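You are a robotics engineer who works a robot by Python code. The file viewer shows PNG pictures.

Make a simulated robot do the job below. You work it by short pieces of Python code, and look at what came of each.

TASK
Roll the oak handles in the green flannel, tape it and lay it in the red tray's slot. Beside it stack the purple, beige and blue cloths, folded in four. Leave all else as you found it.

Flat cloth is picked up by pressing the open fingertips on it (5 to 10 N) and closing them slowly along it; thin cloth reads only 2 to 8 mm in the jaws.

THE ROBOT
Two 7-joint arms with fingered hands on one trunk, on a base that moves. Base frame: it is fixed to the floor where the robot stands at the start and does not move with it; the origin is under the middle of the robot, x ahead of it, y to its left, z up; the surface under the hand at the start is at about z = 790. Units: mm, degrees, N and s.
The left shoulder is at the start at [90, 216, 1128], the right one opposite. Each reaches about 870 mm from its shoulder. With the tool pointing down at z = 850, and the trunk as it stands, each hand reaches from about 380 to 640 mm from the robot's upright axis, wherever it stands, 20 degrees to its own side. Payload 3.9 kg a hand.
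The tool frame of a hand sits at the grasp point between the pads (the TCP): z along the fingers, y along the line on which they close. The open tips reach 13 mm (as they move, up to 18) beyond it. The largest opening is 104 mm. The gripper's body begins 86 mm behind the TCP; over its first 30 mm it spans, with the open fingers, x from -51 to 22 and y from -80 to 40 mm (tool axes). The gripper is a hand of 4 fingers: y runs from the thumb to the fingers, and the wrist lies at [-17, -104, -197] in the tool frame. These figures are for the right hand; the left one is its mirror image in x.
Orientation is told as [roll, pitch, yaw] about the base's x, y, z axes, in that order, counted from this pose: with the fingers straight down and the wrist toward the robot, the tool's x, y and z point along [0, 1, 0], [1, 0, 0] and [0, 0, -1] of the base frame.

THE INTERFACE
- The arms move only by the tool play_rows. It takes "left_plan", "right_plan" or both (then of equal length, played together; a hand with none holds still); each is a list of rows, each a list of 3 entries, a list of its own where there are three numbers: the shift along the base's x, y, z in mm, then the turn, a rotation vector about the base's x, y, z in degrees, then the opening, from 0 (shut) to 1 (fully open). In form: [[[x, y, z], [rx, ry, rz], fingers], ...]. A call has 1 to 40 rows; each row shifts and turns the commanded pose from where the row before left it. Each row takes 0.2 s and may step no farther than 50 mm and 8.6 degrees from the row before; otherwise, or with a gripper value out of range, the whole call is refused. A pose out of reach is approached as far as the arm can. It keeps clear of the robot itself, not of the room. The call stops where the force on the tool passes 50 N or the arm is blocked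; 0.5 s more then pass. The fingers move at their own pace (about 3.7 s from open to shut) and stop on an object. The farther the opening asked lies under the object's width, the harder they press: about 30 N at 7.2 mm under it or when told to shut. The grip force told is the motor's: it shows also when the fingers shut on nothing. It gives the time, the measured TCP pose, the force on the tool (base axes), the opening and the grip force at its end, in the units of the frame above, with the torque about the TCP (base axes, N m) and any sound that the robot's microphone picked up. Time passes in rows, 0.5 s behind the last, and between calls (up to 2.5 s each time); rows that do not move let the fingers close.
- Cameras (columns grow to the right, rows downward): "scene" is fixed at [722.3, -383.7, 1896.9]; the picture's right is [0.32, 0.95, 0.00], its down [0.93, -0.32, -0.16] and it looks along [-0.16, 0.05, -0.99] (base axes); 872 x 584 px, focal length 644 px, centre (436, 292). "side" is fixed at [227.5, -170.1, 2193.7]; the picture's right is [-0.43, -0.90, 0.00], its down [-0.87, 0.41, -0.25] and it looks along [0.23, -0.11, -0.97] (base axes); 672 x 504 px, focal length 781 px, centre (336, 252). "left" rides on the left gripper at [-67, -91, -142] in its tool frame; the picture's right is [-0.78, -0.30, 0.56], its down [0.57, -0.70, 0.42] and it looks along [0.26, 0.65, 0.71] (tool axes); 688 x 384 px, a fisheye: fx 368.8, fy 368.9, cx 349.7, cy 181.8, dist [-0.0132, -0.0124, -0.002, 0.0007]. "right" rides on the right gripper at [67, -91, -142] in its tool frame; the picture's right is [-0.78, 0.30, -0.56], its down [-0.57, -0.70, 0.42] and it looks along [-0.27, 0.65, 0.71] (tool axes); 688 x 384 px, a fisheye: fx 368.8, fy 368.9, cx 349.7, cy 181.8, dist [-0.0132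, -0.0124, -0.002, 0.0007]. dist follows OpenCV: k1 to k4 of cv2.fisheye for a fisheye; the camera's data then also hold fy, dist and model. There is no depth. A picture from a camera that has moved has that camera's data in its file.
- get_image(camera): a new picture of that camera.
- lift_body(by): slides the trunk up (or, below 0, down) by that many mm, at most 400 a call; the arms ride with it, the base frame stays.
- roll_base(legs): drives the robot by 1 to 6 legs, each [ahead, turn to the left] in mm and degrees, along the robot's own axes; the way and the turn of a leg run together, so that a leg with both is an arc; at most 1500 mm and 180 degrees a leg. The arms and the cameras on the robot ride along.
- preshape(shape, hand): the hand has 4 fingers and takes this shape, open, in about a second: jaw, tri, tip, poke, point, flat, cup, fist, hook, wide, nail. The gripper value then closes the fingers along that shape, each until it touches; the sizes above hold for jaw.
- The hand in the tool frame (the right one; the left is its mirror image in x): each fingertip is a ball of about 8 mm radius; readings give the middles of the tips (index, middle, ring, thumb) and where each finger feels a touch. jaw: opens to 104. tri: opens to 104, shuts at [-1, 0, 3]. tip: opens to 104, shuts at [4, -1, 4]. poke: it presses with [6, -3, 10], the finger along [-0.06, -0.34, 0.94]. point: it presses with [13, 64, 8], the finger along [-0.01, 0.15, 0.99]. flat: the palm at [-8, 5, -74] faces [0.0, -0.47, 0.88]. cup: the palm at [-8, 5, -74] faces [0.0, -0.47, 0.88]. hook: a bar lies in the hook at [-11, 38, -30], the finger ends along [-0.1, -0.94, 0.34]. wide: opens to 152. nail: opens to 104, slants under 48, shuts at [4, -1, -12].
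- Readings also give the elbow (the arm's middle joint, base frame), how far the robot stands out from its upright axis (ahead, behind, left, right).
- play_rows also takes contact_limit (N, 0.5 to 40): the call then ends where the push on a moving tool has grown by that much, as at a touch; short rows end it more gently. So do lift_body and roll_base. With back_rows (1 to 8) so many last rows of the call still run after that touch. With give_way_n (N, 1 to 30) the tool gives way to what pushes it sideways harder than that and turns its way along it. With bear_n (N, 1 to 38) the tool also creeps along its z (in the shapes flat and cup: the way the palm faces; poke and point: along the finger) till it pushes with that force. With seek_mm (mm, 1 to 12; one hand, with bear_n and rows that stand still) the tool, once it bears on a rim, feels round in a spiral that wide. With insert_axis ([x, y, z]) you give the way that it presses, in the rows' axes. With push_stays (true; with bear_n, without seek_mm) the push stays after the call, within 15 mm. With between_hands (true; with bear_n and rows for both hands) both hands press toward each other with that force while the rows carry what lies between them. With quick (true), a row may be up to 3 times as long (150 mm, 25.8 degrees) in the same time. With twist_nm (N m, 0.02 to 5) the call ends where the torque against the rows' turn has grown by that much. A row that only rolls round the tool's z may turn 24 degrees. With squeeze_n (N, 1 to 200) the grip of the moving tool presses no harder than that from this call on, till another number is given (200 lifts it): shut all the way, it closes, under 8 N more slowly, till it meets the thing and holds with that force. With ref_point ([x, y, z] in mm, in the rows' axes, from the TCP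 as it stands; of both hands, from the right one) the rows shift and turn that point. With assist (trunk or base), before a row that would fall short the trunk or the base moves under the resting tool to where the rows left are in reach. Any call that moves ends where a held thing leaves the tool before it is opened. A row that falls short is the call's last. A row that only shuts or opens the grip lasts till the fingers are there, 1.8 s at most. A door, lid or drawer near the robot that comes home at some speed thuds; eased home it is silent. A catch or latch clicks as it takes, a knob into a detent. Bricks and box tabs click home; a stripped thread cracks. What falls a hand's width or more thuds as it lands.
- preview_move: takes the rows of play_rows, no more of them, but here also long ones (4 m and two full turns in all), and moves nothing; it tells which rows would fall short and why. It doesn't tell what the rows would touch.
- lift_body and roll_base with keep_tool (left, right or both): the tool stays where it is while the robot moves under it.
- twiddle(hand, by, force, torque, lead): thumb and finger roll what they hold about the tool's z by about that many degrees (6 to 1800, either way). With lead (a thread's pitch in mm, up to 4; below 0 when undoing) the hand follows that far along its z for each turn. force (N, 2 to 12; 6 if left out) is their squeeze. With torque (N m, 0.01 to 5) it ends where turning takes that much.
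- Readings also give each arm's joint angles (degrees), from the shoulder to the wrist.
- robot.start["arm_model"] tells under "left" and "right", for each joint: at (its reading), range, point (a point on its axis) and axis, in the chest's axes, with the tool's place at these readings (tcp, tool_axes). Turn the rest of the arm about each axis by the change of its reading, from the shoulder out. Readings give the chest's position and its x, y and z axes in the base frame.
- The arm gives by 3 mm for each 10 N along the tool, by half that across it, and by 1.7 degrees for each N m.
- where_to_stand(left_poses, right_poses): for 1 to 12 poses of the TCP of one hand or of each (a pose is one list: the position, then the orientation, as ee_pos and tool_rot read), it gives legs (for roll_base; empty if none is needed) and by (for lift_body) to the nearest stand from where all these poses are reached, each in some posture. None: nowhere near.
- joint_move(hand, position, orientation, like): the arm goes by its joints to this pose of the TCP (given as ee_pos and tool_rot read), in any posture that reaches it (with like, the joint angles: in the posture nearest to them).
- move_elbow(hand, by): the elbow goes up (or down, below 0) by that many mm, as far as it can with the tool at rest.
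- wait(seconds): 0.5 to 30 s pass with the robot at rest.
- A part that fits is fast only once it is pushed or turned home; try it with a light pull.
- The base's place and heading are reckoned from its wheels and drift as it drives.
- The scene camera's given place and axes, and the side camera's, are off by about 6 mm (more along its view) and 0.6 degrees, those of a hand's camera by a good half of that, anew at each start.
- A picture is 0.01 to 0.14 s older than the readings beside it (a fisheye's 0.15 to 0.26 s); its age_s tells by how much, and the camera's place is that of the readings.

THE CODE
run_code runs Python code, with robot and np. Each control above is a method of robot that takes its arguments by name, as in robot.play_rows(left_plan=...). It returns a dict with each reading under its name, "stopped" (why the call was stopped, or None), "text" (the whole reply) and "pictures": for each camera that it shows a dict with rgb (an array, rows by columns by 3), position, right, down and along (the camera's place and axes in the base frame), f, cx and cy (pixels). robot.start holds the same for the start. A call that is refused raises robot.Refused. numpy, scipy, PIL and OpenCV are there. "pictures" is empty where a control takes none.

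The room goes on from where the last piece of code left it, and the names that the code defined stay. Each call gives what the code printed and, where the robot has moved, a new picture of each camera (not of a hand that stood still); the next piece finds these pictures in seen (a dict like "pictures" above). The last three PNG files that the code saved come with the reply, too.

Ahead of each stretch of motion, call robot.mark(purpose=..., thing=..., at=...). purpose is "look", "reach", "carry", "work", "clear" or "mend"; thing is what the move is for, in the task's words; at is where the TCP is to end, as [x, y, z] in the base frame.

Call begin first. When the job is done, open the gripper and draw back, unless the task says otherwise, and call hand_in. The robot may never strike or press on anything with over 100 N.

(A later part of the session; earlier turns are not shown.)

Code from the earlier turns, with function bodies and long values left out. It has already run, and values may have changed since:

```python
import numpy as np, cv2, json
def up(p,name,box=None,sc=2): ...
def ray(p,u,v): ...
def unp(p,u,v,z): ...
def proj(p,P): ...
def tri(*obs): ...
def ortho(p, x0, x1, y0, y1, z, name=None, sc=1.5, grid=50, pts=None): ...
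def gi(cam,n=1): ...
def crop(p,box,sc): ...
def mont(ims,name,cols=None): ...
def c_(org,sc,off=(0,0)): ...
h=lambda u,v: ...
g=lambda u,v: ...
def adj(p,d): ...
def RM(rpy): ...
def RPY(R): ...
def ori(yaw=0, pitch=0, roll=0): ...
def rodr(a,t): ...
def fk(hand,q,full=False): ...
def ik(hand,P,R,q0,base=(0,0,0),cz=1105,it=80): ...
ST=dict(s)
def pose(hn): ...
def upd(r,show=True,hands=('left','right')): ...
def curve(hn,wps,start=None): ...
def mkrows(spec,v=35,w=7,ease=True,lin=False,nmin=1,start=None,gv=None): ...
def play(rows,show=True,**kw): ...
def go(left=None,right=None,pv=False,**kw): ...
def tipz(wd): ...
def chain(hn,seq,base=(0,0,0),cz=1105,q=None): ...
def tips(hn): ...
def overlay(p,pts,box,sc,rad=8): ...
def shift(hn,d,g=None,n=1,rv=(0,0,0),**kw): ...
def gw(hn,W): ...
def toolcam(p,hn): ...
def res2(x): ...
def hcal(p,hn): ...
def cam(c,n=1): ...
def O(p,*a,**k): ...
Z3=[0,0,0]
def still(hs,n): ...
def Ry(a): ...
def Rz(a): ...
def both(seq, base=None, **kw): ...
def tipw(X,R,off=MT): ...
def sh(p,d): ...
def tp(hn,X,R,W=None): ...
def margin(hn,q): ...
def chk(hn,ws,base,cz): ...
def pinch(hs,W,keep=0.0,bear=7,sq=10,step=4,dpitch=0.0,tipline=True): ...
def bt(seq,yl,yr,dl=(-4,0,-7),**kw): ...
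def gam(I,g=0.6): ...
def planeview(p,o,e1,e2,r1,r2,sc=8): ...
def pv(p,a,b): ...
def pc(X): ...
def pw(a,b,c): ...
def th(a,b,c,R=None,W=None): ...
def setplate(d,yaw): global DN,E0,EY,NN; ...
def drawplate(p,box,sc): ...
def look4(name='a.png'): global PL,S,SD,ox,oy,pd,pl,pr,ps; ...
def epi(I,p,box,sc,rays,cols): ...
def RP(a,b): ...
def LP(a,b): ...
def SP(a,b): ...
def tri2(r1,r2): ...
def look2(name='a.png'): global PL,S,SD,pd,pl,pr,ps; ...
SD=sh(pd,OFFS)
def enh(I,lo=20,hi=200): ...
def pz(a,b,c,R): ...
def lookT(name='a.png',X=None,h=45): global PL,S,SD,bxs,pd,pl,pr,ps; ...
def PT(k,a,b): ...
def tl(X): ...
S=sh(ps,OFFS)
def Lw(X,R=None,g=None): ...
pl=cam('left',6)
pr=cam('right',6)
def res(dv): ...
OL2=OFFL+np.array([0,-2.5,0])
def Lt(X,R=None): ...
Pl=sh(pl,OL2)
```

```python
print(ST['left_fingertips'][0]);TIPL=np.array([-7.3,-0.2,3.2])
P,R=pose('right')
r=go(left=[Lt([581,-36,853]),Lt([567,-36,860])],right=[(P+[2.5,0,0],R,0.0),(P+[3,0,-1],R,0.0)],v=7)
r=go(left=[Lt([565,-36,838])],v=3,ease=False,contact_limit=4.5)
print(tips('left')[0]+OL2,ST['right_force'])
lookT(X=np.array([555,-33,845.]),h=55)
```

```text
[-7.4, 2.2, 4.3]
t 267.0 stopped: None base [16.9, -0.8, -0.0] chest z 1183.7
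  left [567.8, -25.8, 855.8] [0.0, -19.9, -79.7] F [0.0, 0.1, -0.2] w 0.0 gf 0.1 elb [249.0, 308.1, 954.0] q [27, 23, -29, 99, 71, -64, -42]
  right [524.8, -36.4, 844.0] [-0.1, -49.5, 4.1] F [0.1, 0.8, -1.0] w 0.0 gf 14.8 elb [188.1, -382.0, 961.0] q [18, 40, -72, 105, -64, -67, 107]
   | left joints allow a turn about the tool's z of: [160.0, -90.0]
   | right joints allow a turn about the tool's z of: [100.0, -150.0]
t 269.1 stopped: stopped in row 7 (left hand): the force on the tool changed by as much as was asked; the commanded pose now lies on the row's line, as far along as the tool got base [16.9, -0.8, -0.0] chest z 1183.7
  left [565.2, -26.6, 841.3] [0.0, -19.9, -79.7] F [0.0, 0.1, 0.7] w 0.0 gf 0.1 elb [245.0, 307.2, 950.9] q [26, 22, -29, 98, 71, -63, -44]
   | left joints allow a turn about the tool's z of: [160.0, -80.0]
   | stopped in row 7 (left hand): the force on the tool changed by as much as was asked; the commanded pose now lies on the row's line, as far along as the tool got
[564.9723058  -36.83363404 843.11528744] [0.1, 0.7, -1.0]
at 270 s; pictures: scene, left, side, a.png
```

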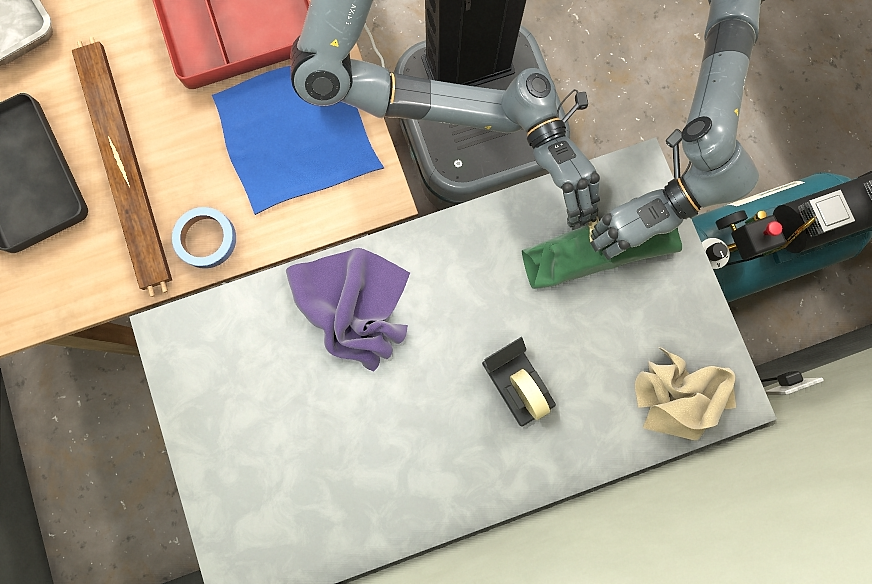

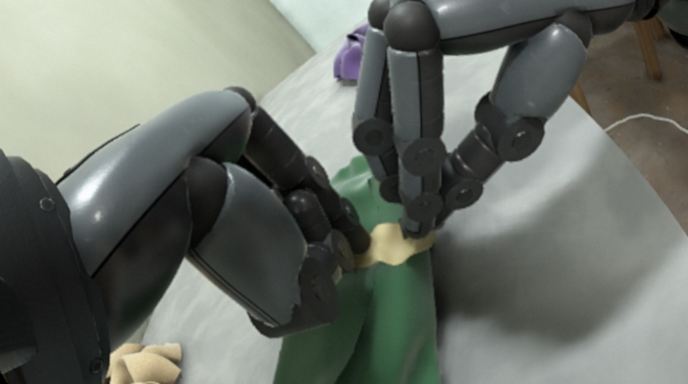

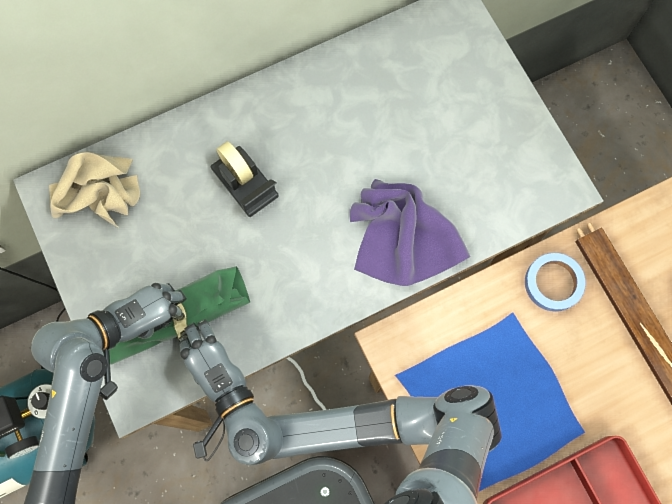

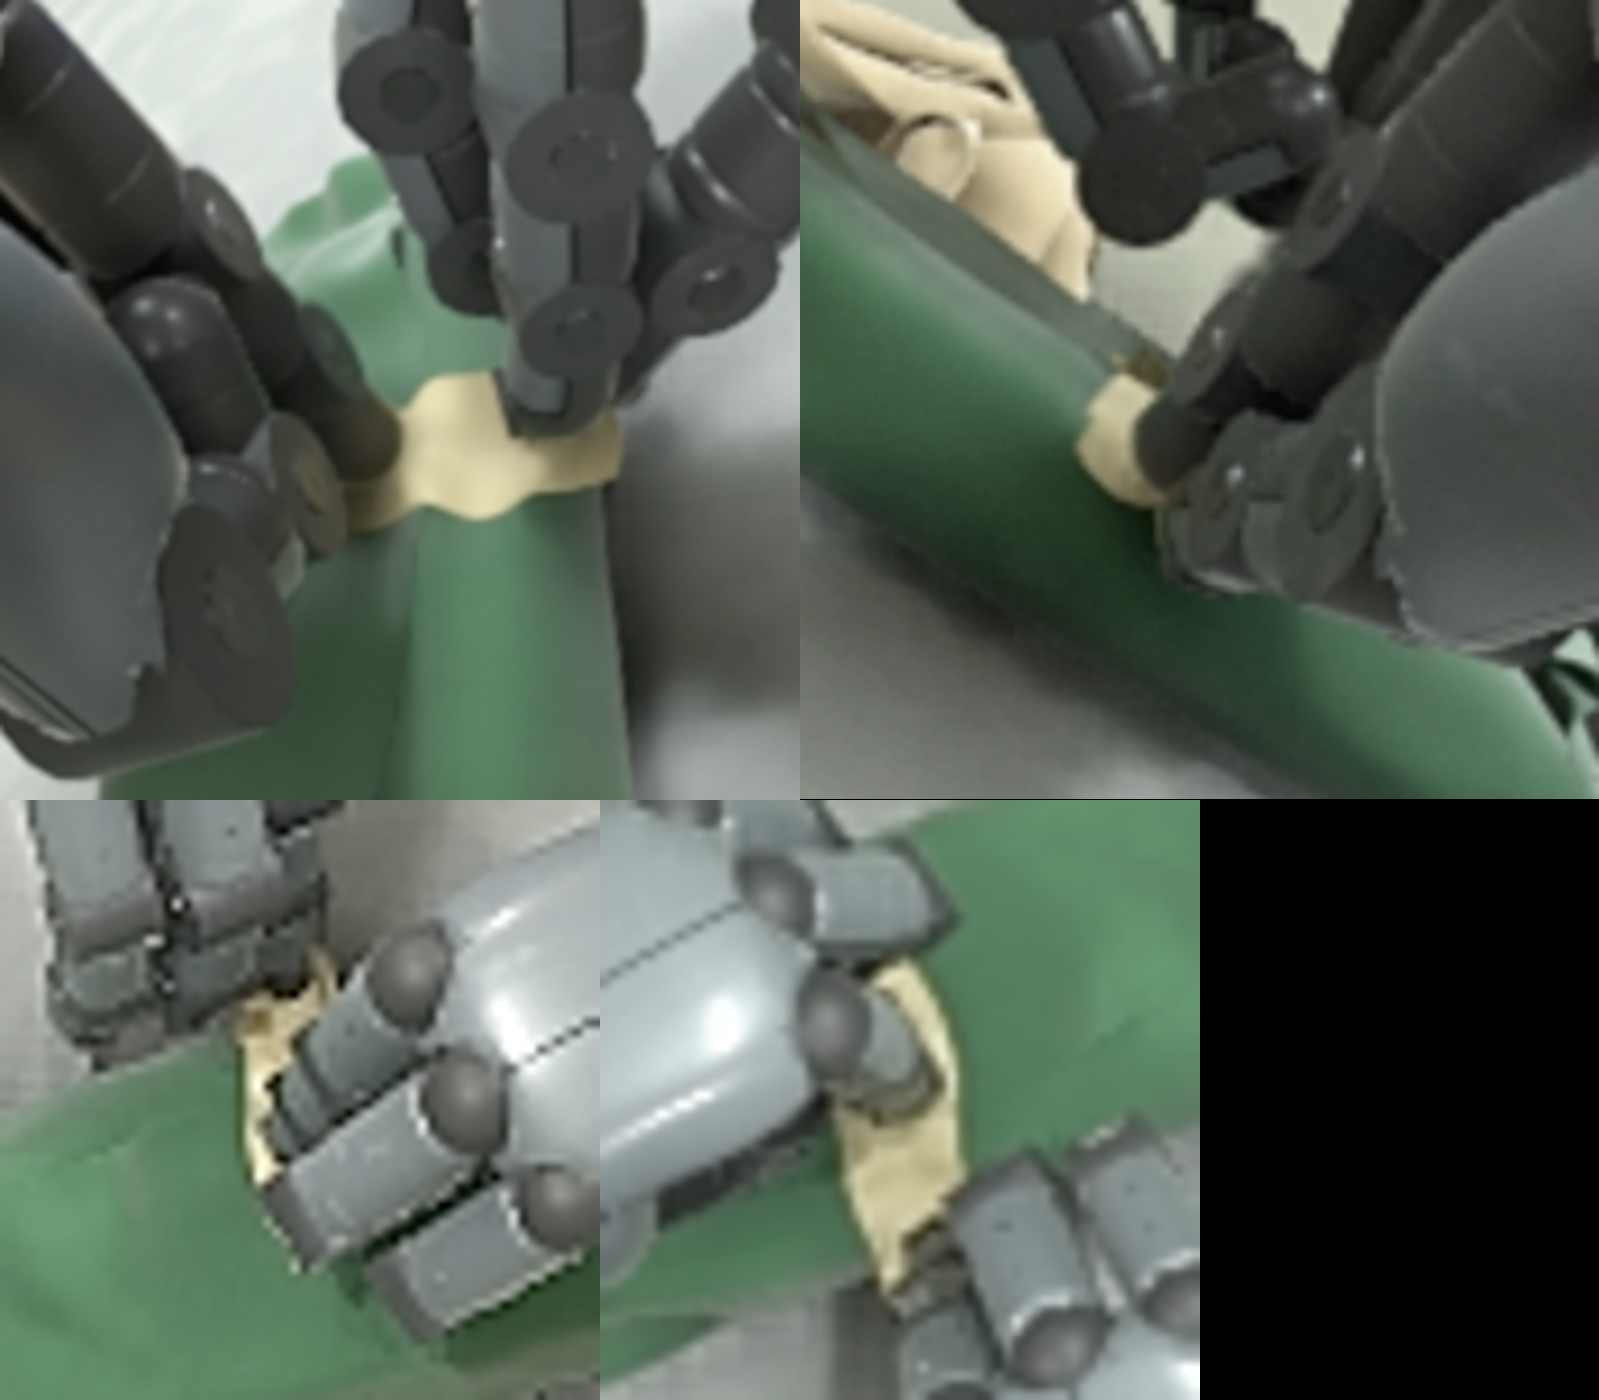

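```python
r=play(still(['left'],6),bear_n=4)
print(tips('left')[0]+OL2)
r=go(left=[Lt([563,-35,853]),Lt([550,-33,855])],v=7)
r=go(left=[Lt([549,-33,834])],v=3,ease=False,contact_limit=3)
print(tips('left')[0]+OL2,ST['right_force'])
lookT(X=np.array([550,-33,842.]),h=55)
```

```text
t 272.3 stopped: None base [16.9, -0.8, -0.0] chest z 1183.7
  left [565.2, -26.6, 840.8] [0.0, -20.0, -79.7] F [-0.1, 0.2, 3.8] w 0.0 gf 0.0 elb [245.0, 307.2, 950.9] q [26, 22, -29, 98, 71, -63, -44]
   | left_mean force: [-0.02, 0.11, 3.02]
   | right_mean force: [0.23, 0.75, -1.27]
   | left joints allow a turn about the tool's z of: [160.0, -80.0]
[565.28026472 -35.73183658 842.24150804]
t 273.8 stopped: None base [16.9, -0.8, -0.0] chest z 1183.7
  left [551.0, -23.4, 851.5] [0.0, -19.9, -80.2] F [0.1, 0.2, -0.1] w 0.0 gf 0.0 elb [237.1, 314.9, 948.9] q [24, 24, -29, 102, 70, -64, -42]
   | left joints allow a turn about the tool's z of: [160.0, -90.0]
t 275.9 stopped: stopped in row 7 (left hand): the force on the tool changed by as much as was asked (hand on the other arm); the commanded pose now lies on the row's line, as far along as the tool got base [16.9, -0.8, -0.0] chest z 1183.7
  left [547.8, -23.5, 835.5] [-0.1, -19.9, -80.2] F [0.2, -0.5, 0.9] w 0.0 gf 0.1 elb [232.1, 314.1, 946.0] q [23, 24, -30, 101, 70, -63, -44]
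   | left_touch: [[-13.2, -1.1, 2.4], -, -, -]
   | left joints allow a turn about the tool's z of: [160.0, -80.0]
   | stopped in row 7 (left hand): the force on the tool changed by as much as was asked (hand on the other arm); the commanded pose now lies on the row's line, as far along as the tool got
[548.12935202 -33.53960667 837.10468422] [-0.1, 1.1, -1.9]
at 276 s; pictures: scene, left, side, a.png
```

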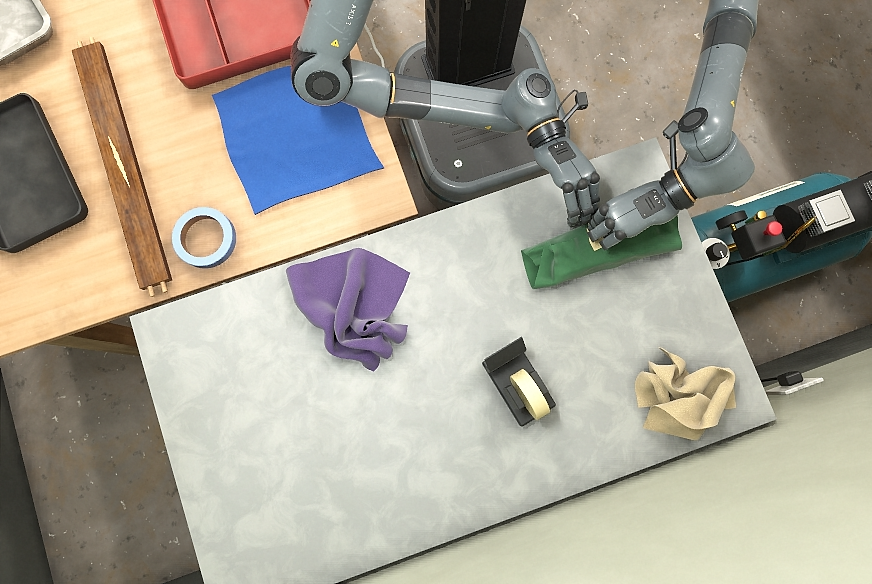

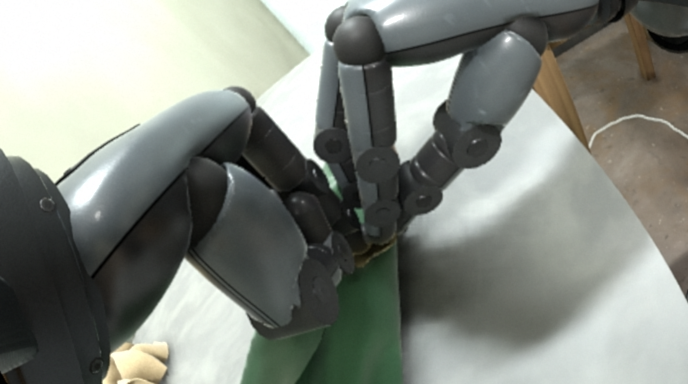

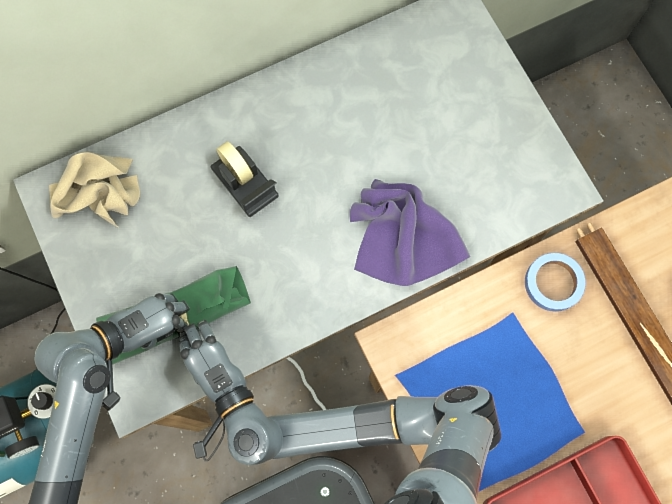

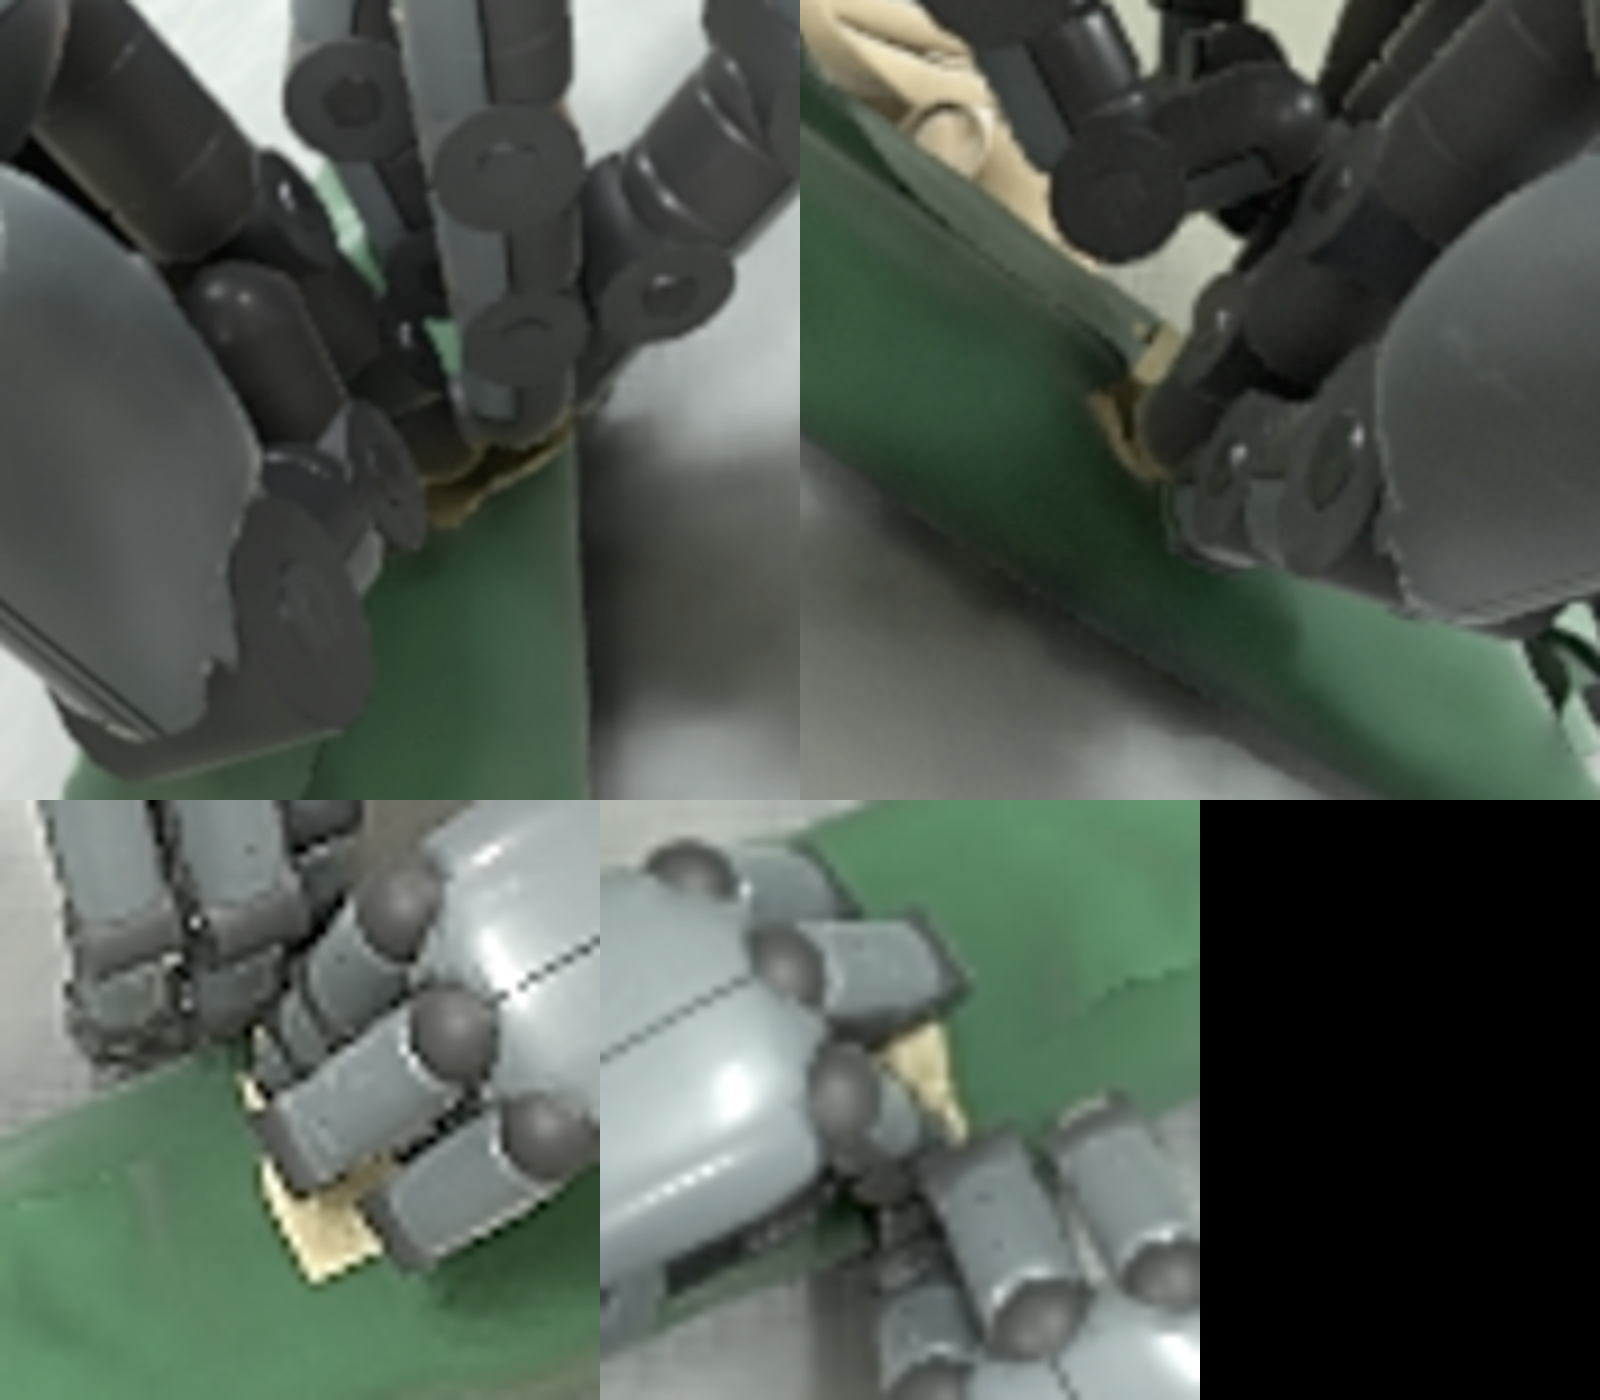

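```python
r=go(left=[Lt([553,-34,849]),Lt([562,-35,849])],v=7)
r=go(left=[Lt([563,-35,843])],v=3,ease=False,contact_limit=3)
r=play(still(['left'],5),bear_n=5,push_stays=True)
robot.mark(purpose='clear',thing='tape end',at=[500,-36,840])
P,R=pose('right')
rows=[[[-0.5,0,0],Z3,gw('right',14)],[[-1.5,0,0],Z3,gw('right',14)],[[-2,0,-1],Z3,gw('right',14)],[[-2,0,-1],Z3,gw('right',14)]]
r=play({'right_plan':rows},contact_limit=5)
print(ST['left_force'],tips('left')[0]+OL2,tips('right')[3])
lookT(X=np.array([540,-33,840.]),h=55)
```

```text
t 277.3 stopped: None base [16.9, -0.8, -0.0] chest z 1183.7
  left [562.8, -25.1, 846.9] [0.4, -20.1, -79.9] F [-0.5, 0.1, -0.1] w 0.0 gf 0.0 elb [242.9, 311.1, 950.9] q [25, 23, -29, 99, 71, -63, -43]
   | left joints allow a turn about the tool's z of: [160.0, -80.0]
t 278.2 stopped: None base [16.9, -0.8, -0.0] chest z 1183.7
  left [563.0, -25.1, 841.7] [-0.1, -19.9, -80.2] F [-0.1, 0.0, 0.6] w 0.0 gf 0.2 elb [245.0, 308.9, 951.9] q [26, 23, -29, 98, 72, -63, -44]
   | left joints allow a turn about the tool's z of: [160.0, -80.0]
t 279.8 stopped: None base [16.9, -0.8, -0.1] chest z 1183.5
  left [562.4, -25.9, 839.6] [-0.1, -20.0, -80.2] F [-0.6, -0.9, 4.2] w 0.0 gf 0.1 elb [244.0, 309.0, 951.0] q [26, 23, -29, 98, 72, -63, -45]
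   | left_mean force: [-0.64, -0.2, 2.97]
   | left_still pressing with: 5
   | left_touch: [[-1.3, 3.5, 12.2], -, -, -]
   | right_mean force: [0.01, 0.83, -1.36]
   | left joints allow a turn about the tool's z of: [160.0, -80.0]
t 281.7 stopped: None base [16.9, -0.8, -0.0] chest z 1183.6
  right [518.0, -36.1, 841.5] [-0.1, -49.5, 4.1] F [0.1, 0.8, -1.1] w 15.2 gf 0.1 elb [184.0, -382.0, 959.2] q [18, 40, -73, 105, -65, -67, 108]
   | left_still pressing with: 5
   | left_touch: [[-1.7, 3.6, 10.3], -, -, -]
   | right joints allow a turn about the tool's z of: [100.0, -150.0]
[-1.3, -0.5, 4.5] [562.7257808  -35.53293931 840.50707474] [510.30967148 -36.45738602 826.63725724]
at 282 s; pictures: scene, right, left, side, a.png
```

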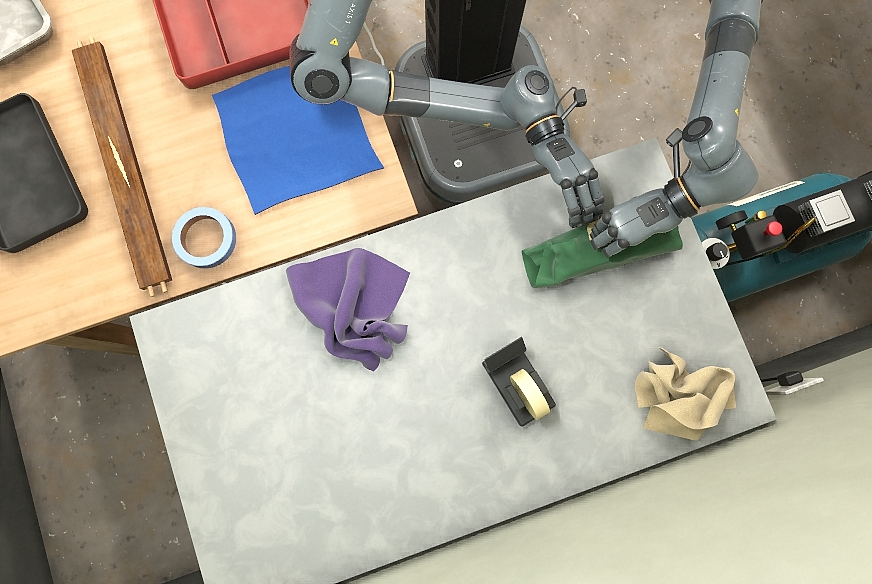

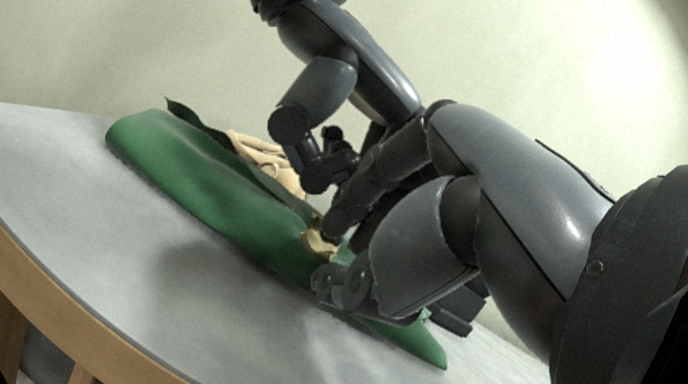

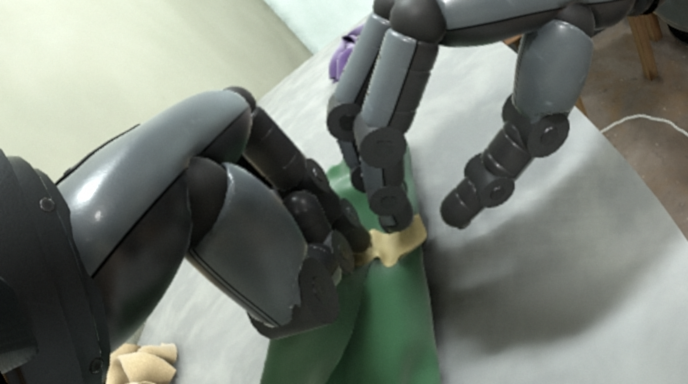

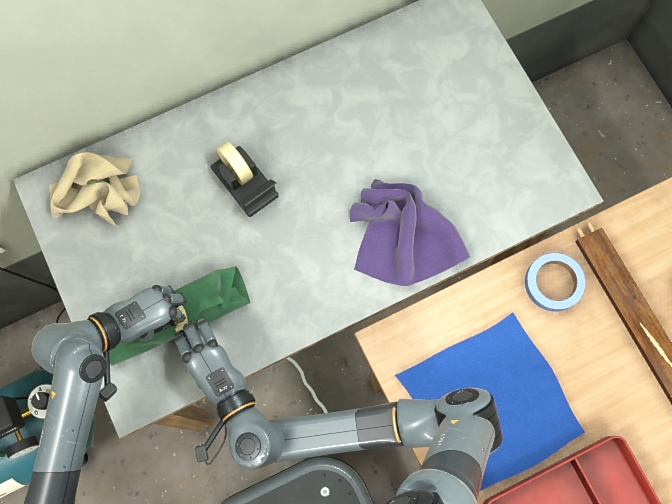

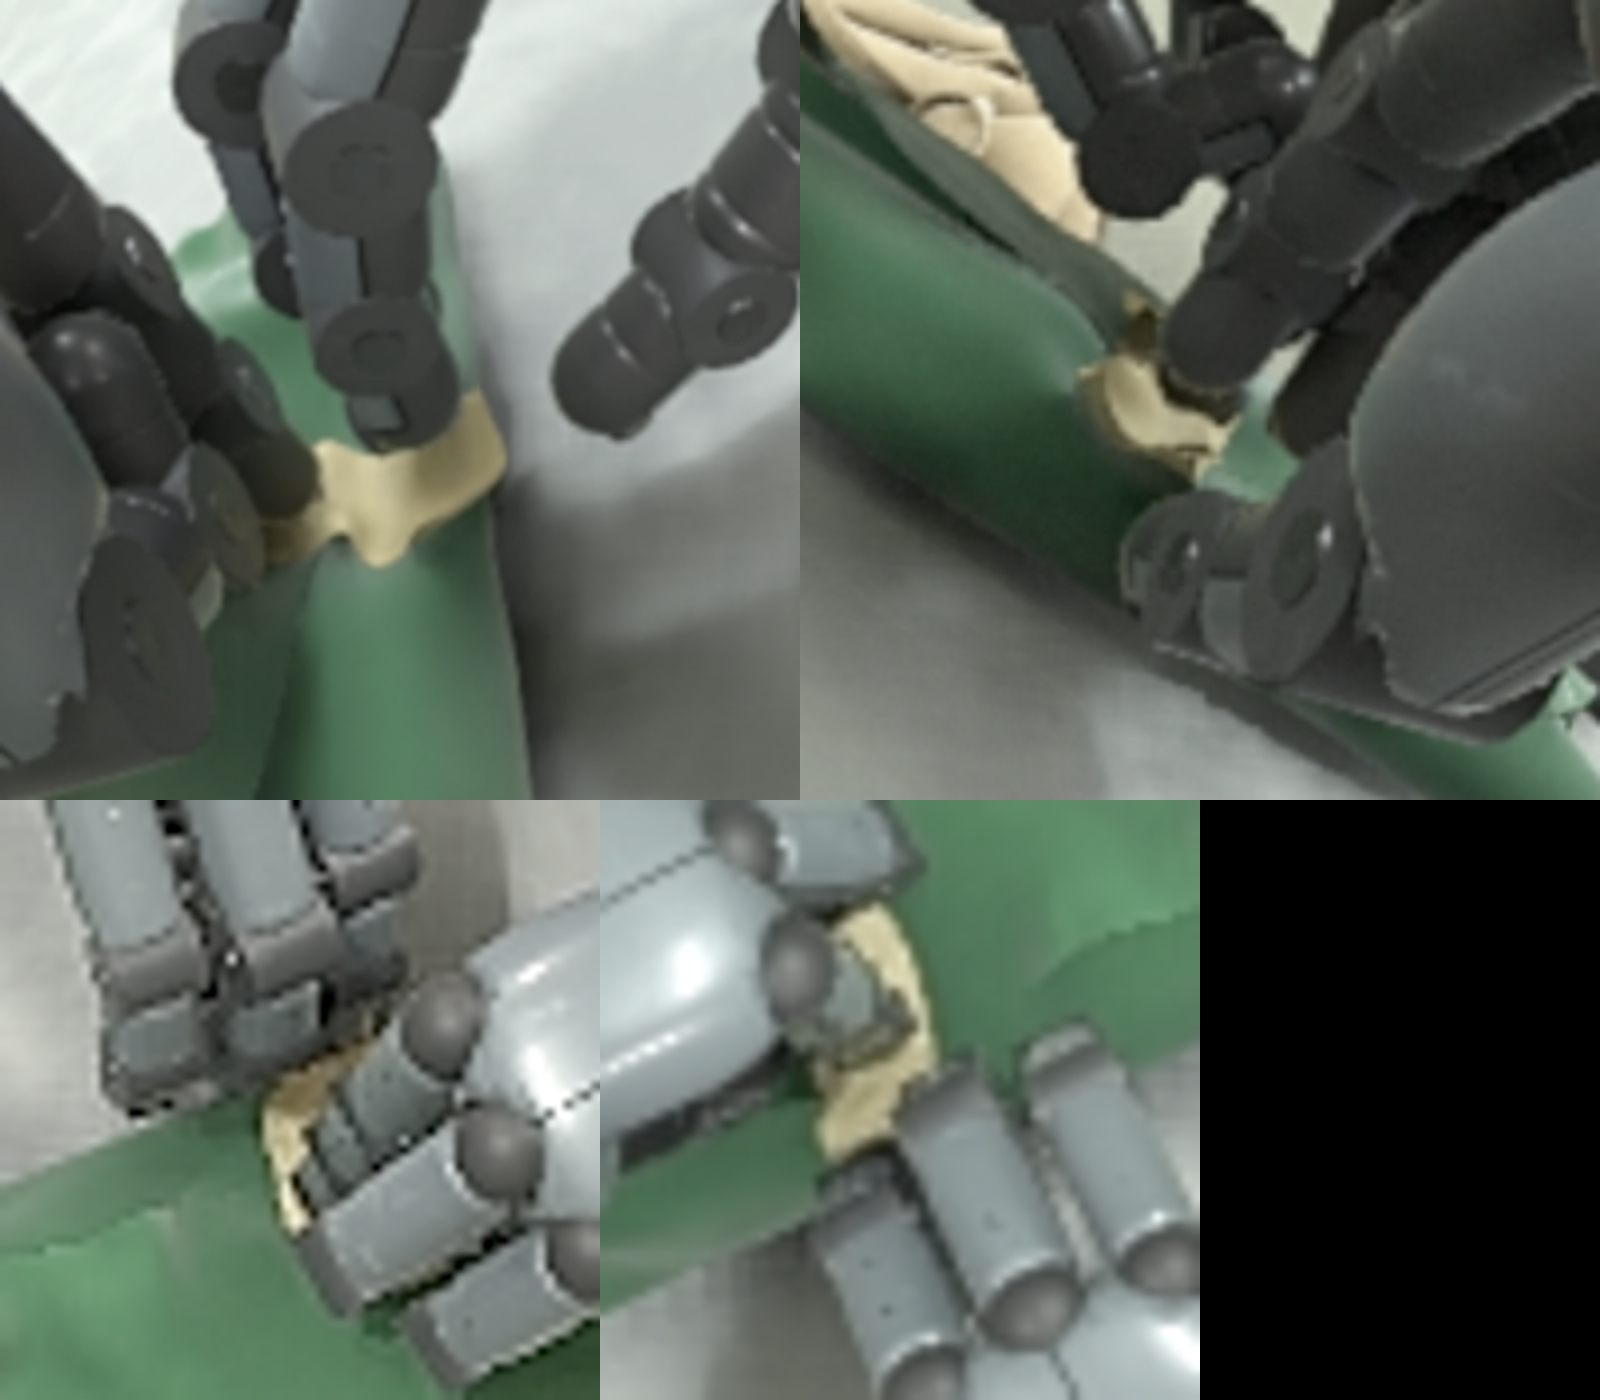

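```python
robot.mark(purpose='clear',thing='taped green flannel roll',at=[520,-24,915])
r=go(left=[Lt([565,-25,875]),Lt([570,60,920]),Lt([560,150,940])],
     right=[(np.array([503,-35,855.]),ori(4,-48,0),gw('right',20)),(np.array([503,-32,890.]),ori(2,-35,0),gw('right',45)),(np.array([520,-26,915.]),ori(0,-20,0),gw('right',70))],v=20,w=6)
lookT(X=np.array([560,-33,838.]),h=60)
mont([O(S,500,650,-180,130,835,sc=4,grid=20),O(SD,500,650,-180,130,835,sc=4,grid=20)],'b.png',1)
```

```text
t 284.9 stopped: None base [16.9, -0.8, -0.0] chest z 1182.9
  left [560.7, 160.2, 936.3] [-0.2, -19.9, -79.7] F [-0.1, -0.1, 0.0] w 0.0 gf 0.0 elb [217.1, 398.1, 987.9] q [21, 40, -6, 106, 92, -80, -49]
  right [520.5, -26.1, 914.8] [-0.2, -19.8, 0.1] F [0.1, 0.3, -0.3] w 70.4 gf 0.1 elb [225.2, -342.9, 954.9] q [24, 32, -59, 125, -17, -87, 70]
   | left joints allow a turn about the tool's z of: [150.0, -130.0]
   | right joints allow a turn about the tool's z of: [60.0, -290.0]
at 285 s; pictures: scene, right, left, side, a.png, b.png
```

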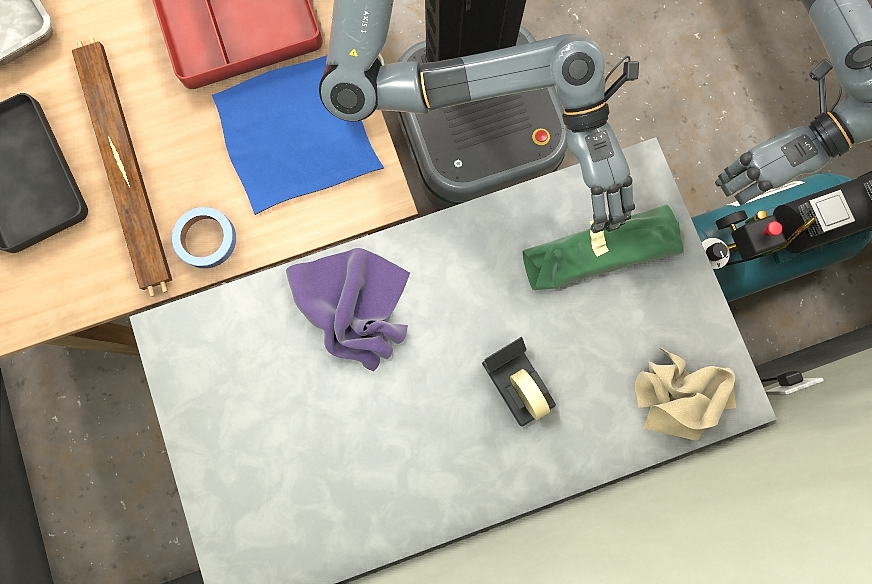

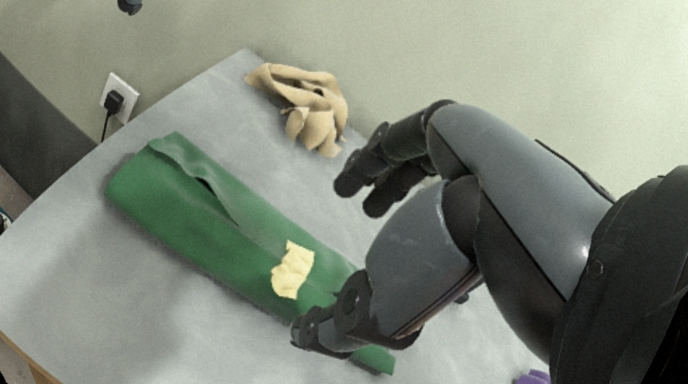

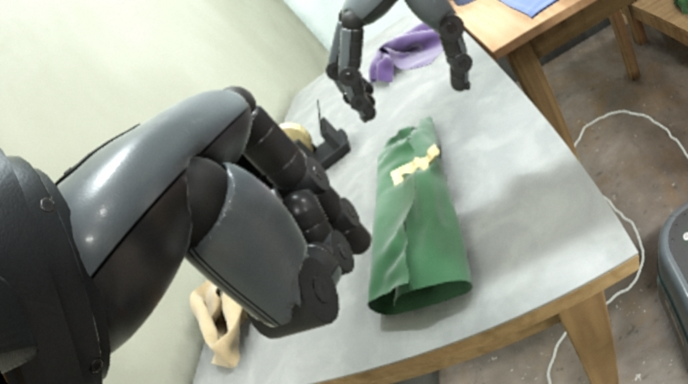

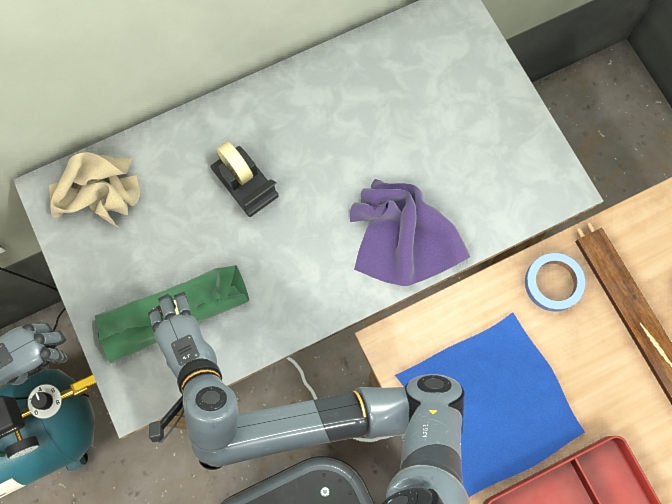

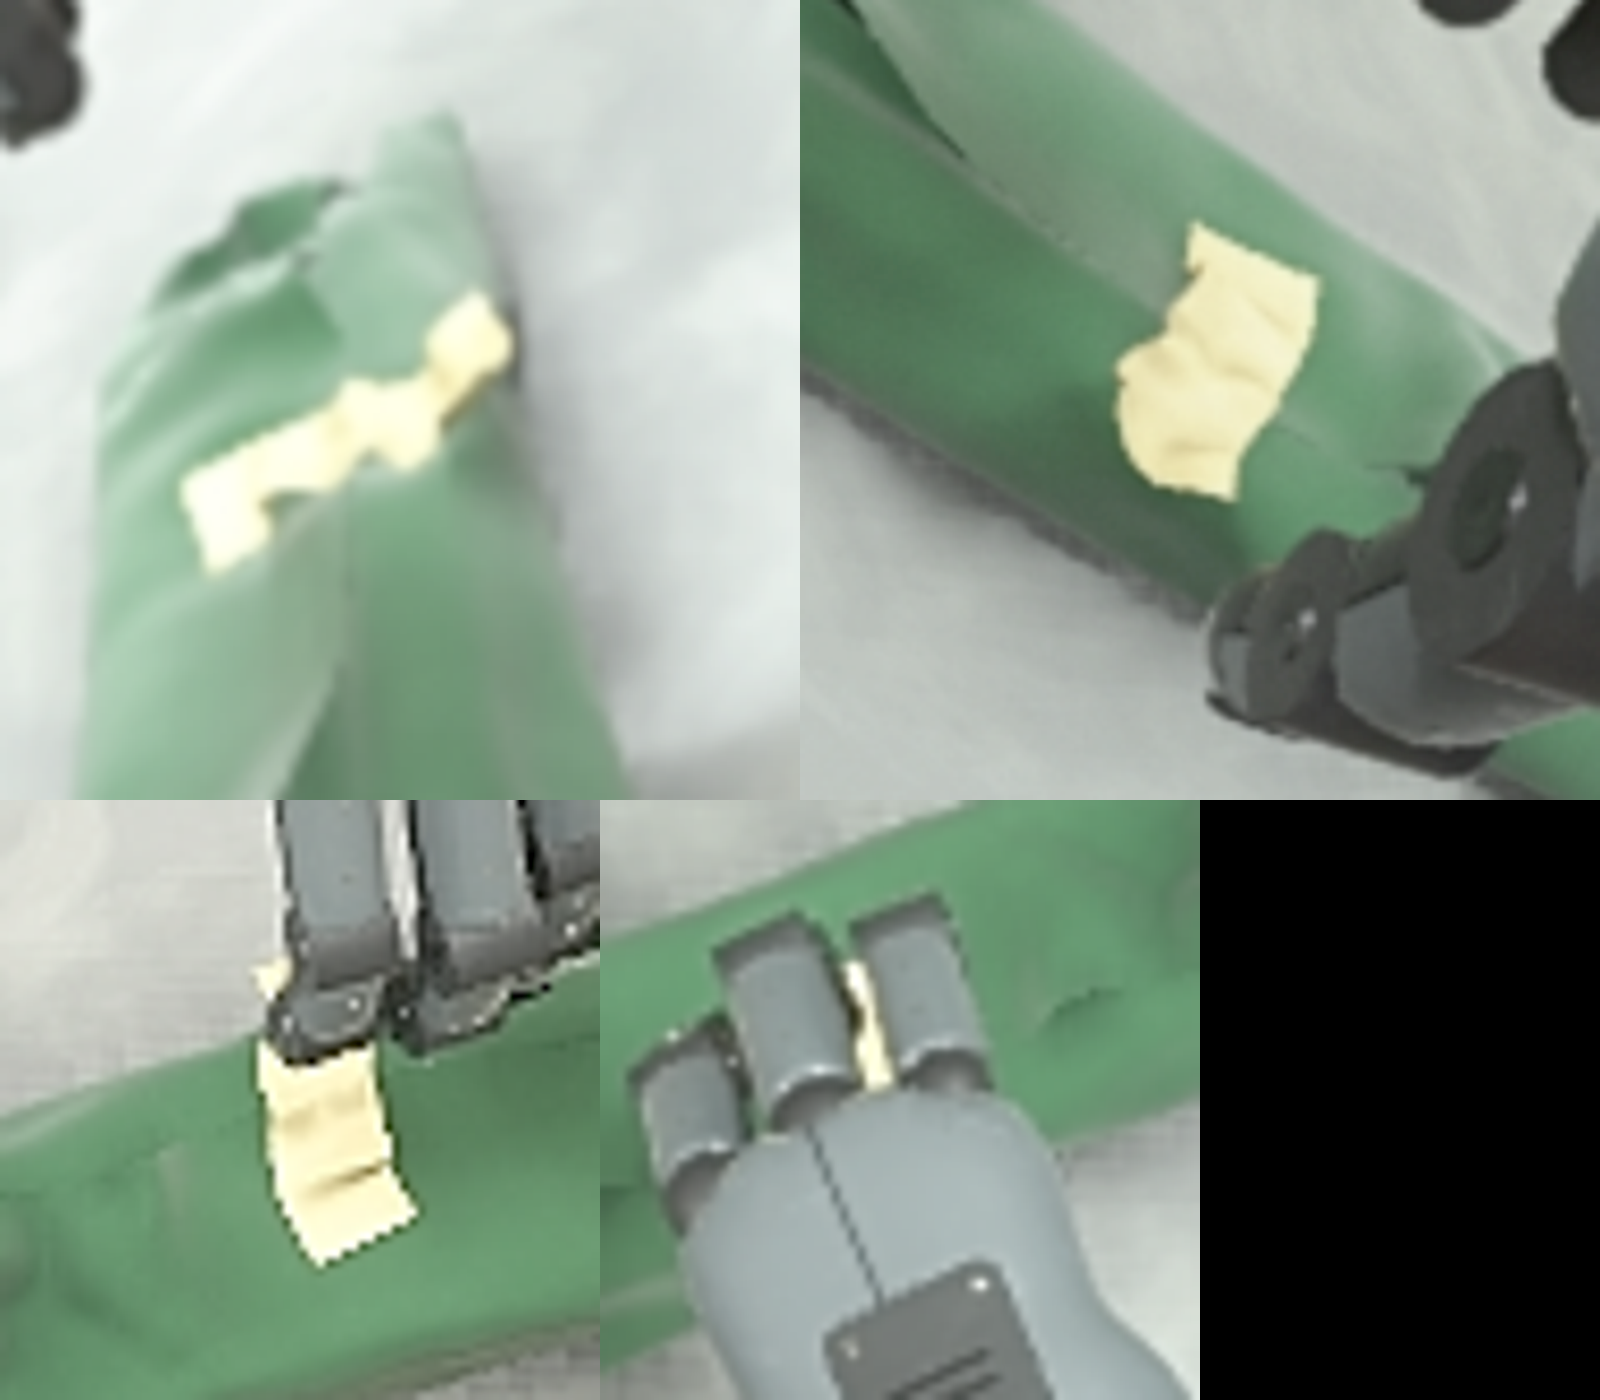

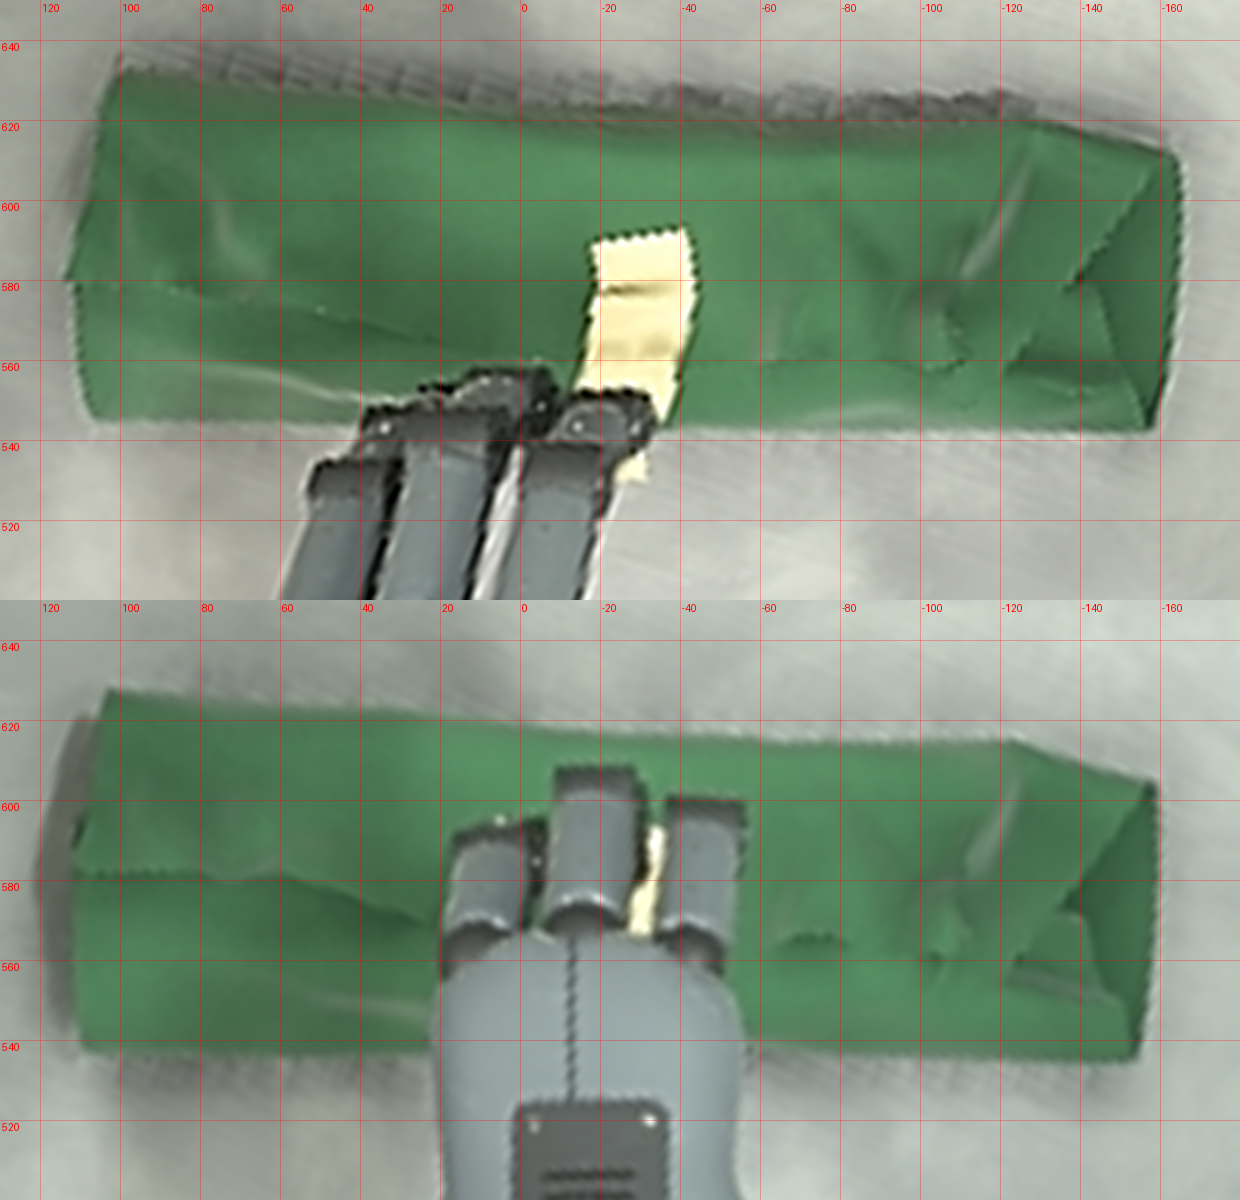

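```python
for nm,obs in [('far left',[PT('r',1197,222),PT('s',418,1213)]),('far right',[PT('r',1320,278),PT('s',320,1268)]),('near right',[PT('r',1236,500),PT('s',255,970)])]:
    print(nm,*tri(*obs))
for nm,obs in [('far left',[PT('r',1197,222),PT('l',210,577)]),('far right',[PT('r',1320,278),PT('l',182,485)]),('near right',[PT('r',1236,500),PT('l',478,290)]),('near left',[PT('r',1120,430),PT('l',512,350)])]:
    print(nm,*tri(*obs))
mont([gam(crop(pl,(355,235,490,330),8),0.5),gam(crop(pr,(90,120,270,260),5),0.8)],'a.png')
for yaw in(-90,-75):
    print(robot.where_to_stand(right_poses=[[-95,-587,830,0,0,yaw],[-95,-587,930,0,0,yaw],[-30,-450,820,0,0,yaw]])['text'][:300])
print(robot.start['arm_model']['right']['range'])
```

```text
far left [589.4 -21.  842.8] [0.6, 0.6]
far right [593.7 -44.2 843.4] [0.7, 0.7]
near right [533.5 -36.4 852. ] [0.5, 0.5]
far left [599.8 -24.7 833.2] [0.1, 0.1]
far right [602.2 -48.4 835.7] [0.0, 0.0]
near right [541.3 -39.8 843.8] [0.2, 0.2]
near left [538.8 -18.9 845.6] [0.7, 0.7]
legs: []
by: -100.0
legs: []
by: -100.0
[[-66.0, 170.0], [-23.0, 147.0], [-147.0, 147.0], [2.0, 144.0], [-164.0, 164.0], [-115.0, 115.0], [-172.0, 172.0]]
at 285 s; pictures: scene, side, a.png
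```

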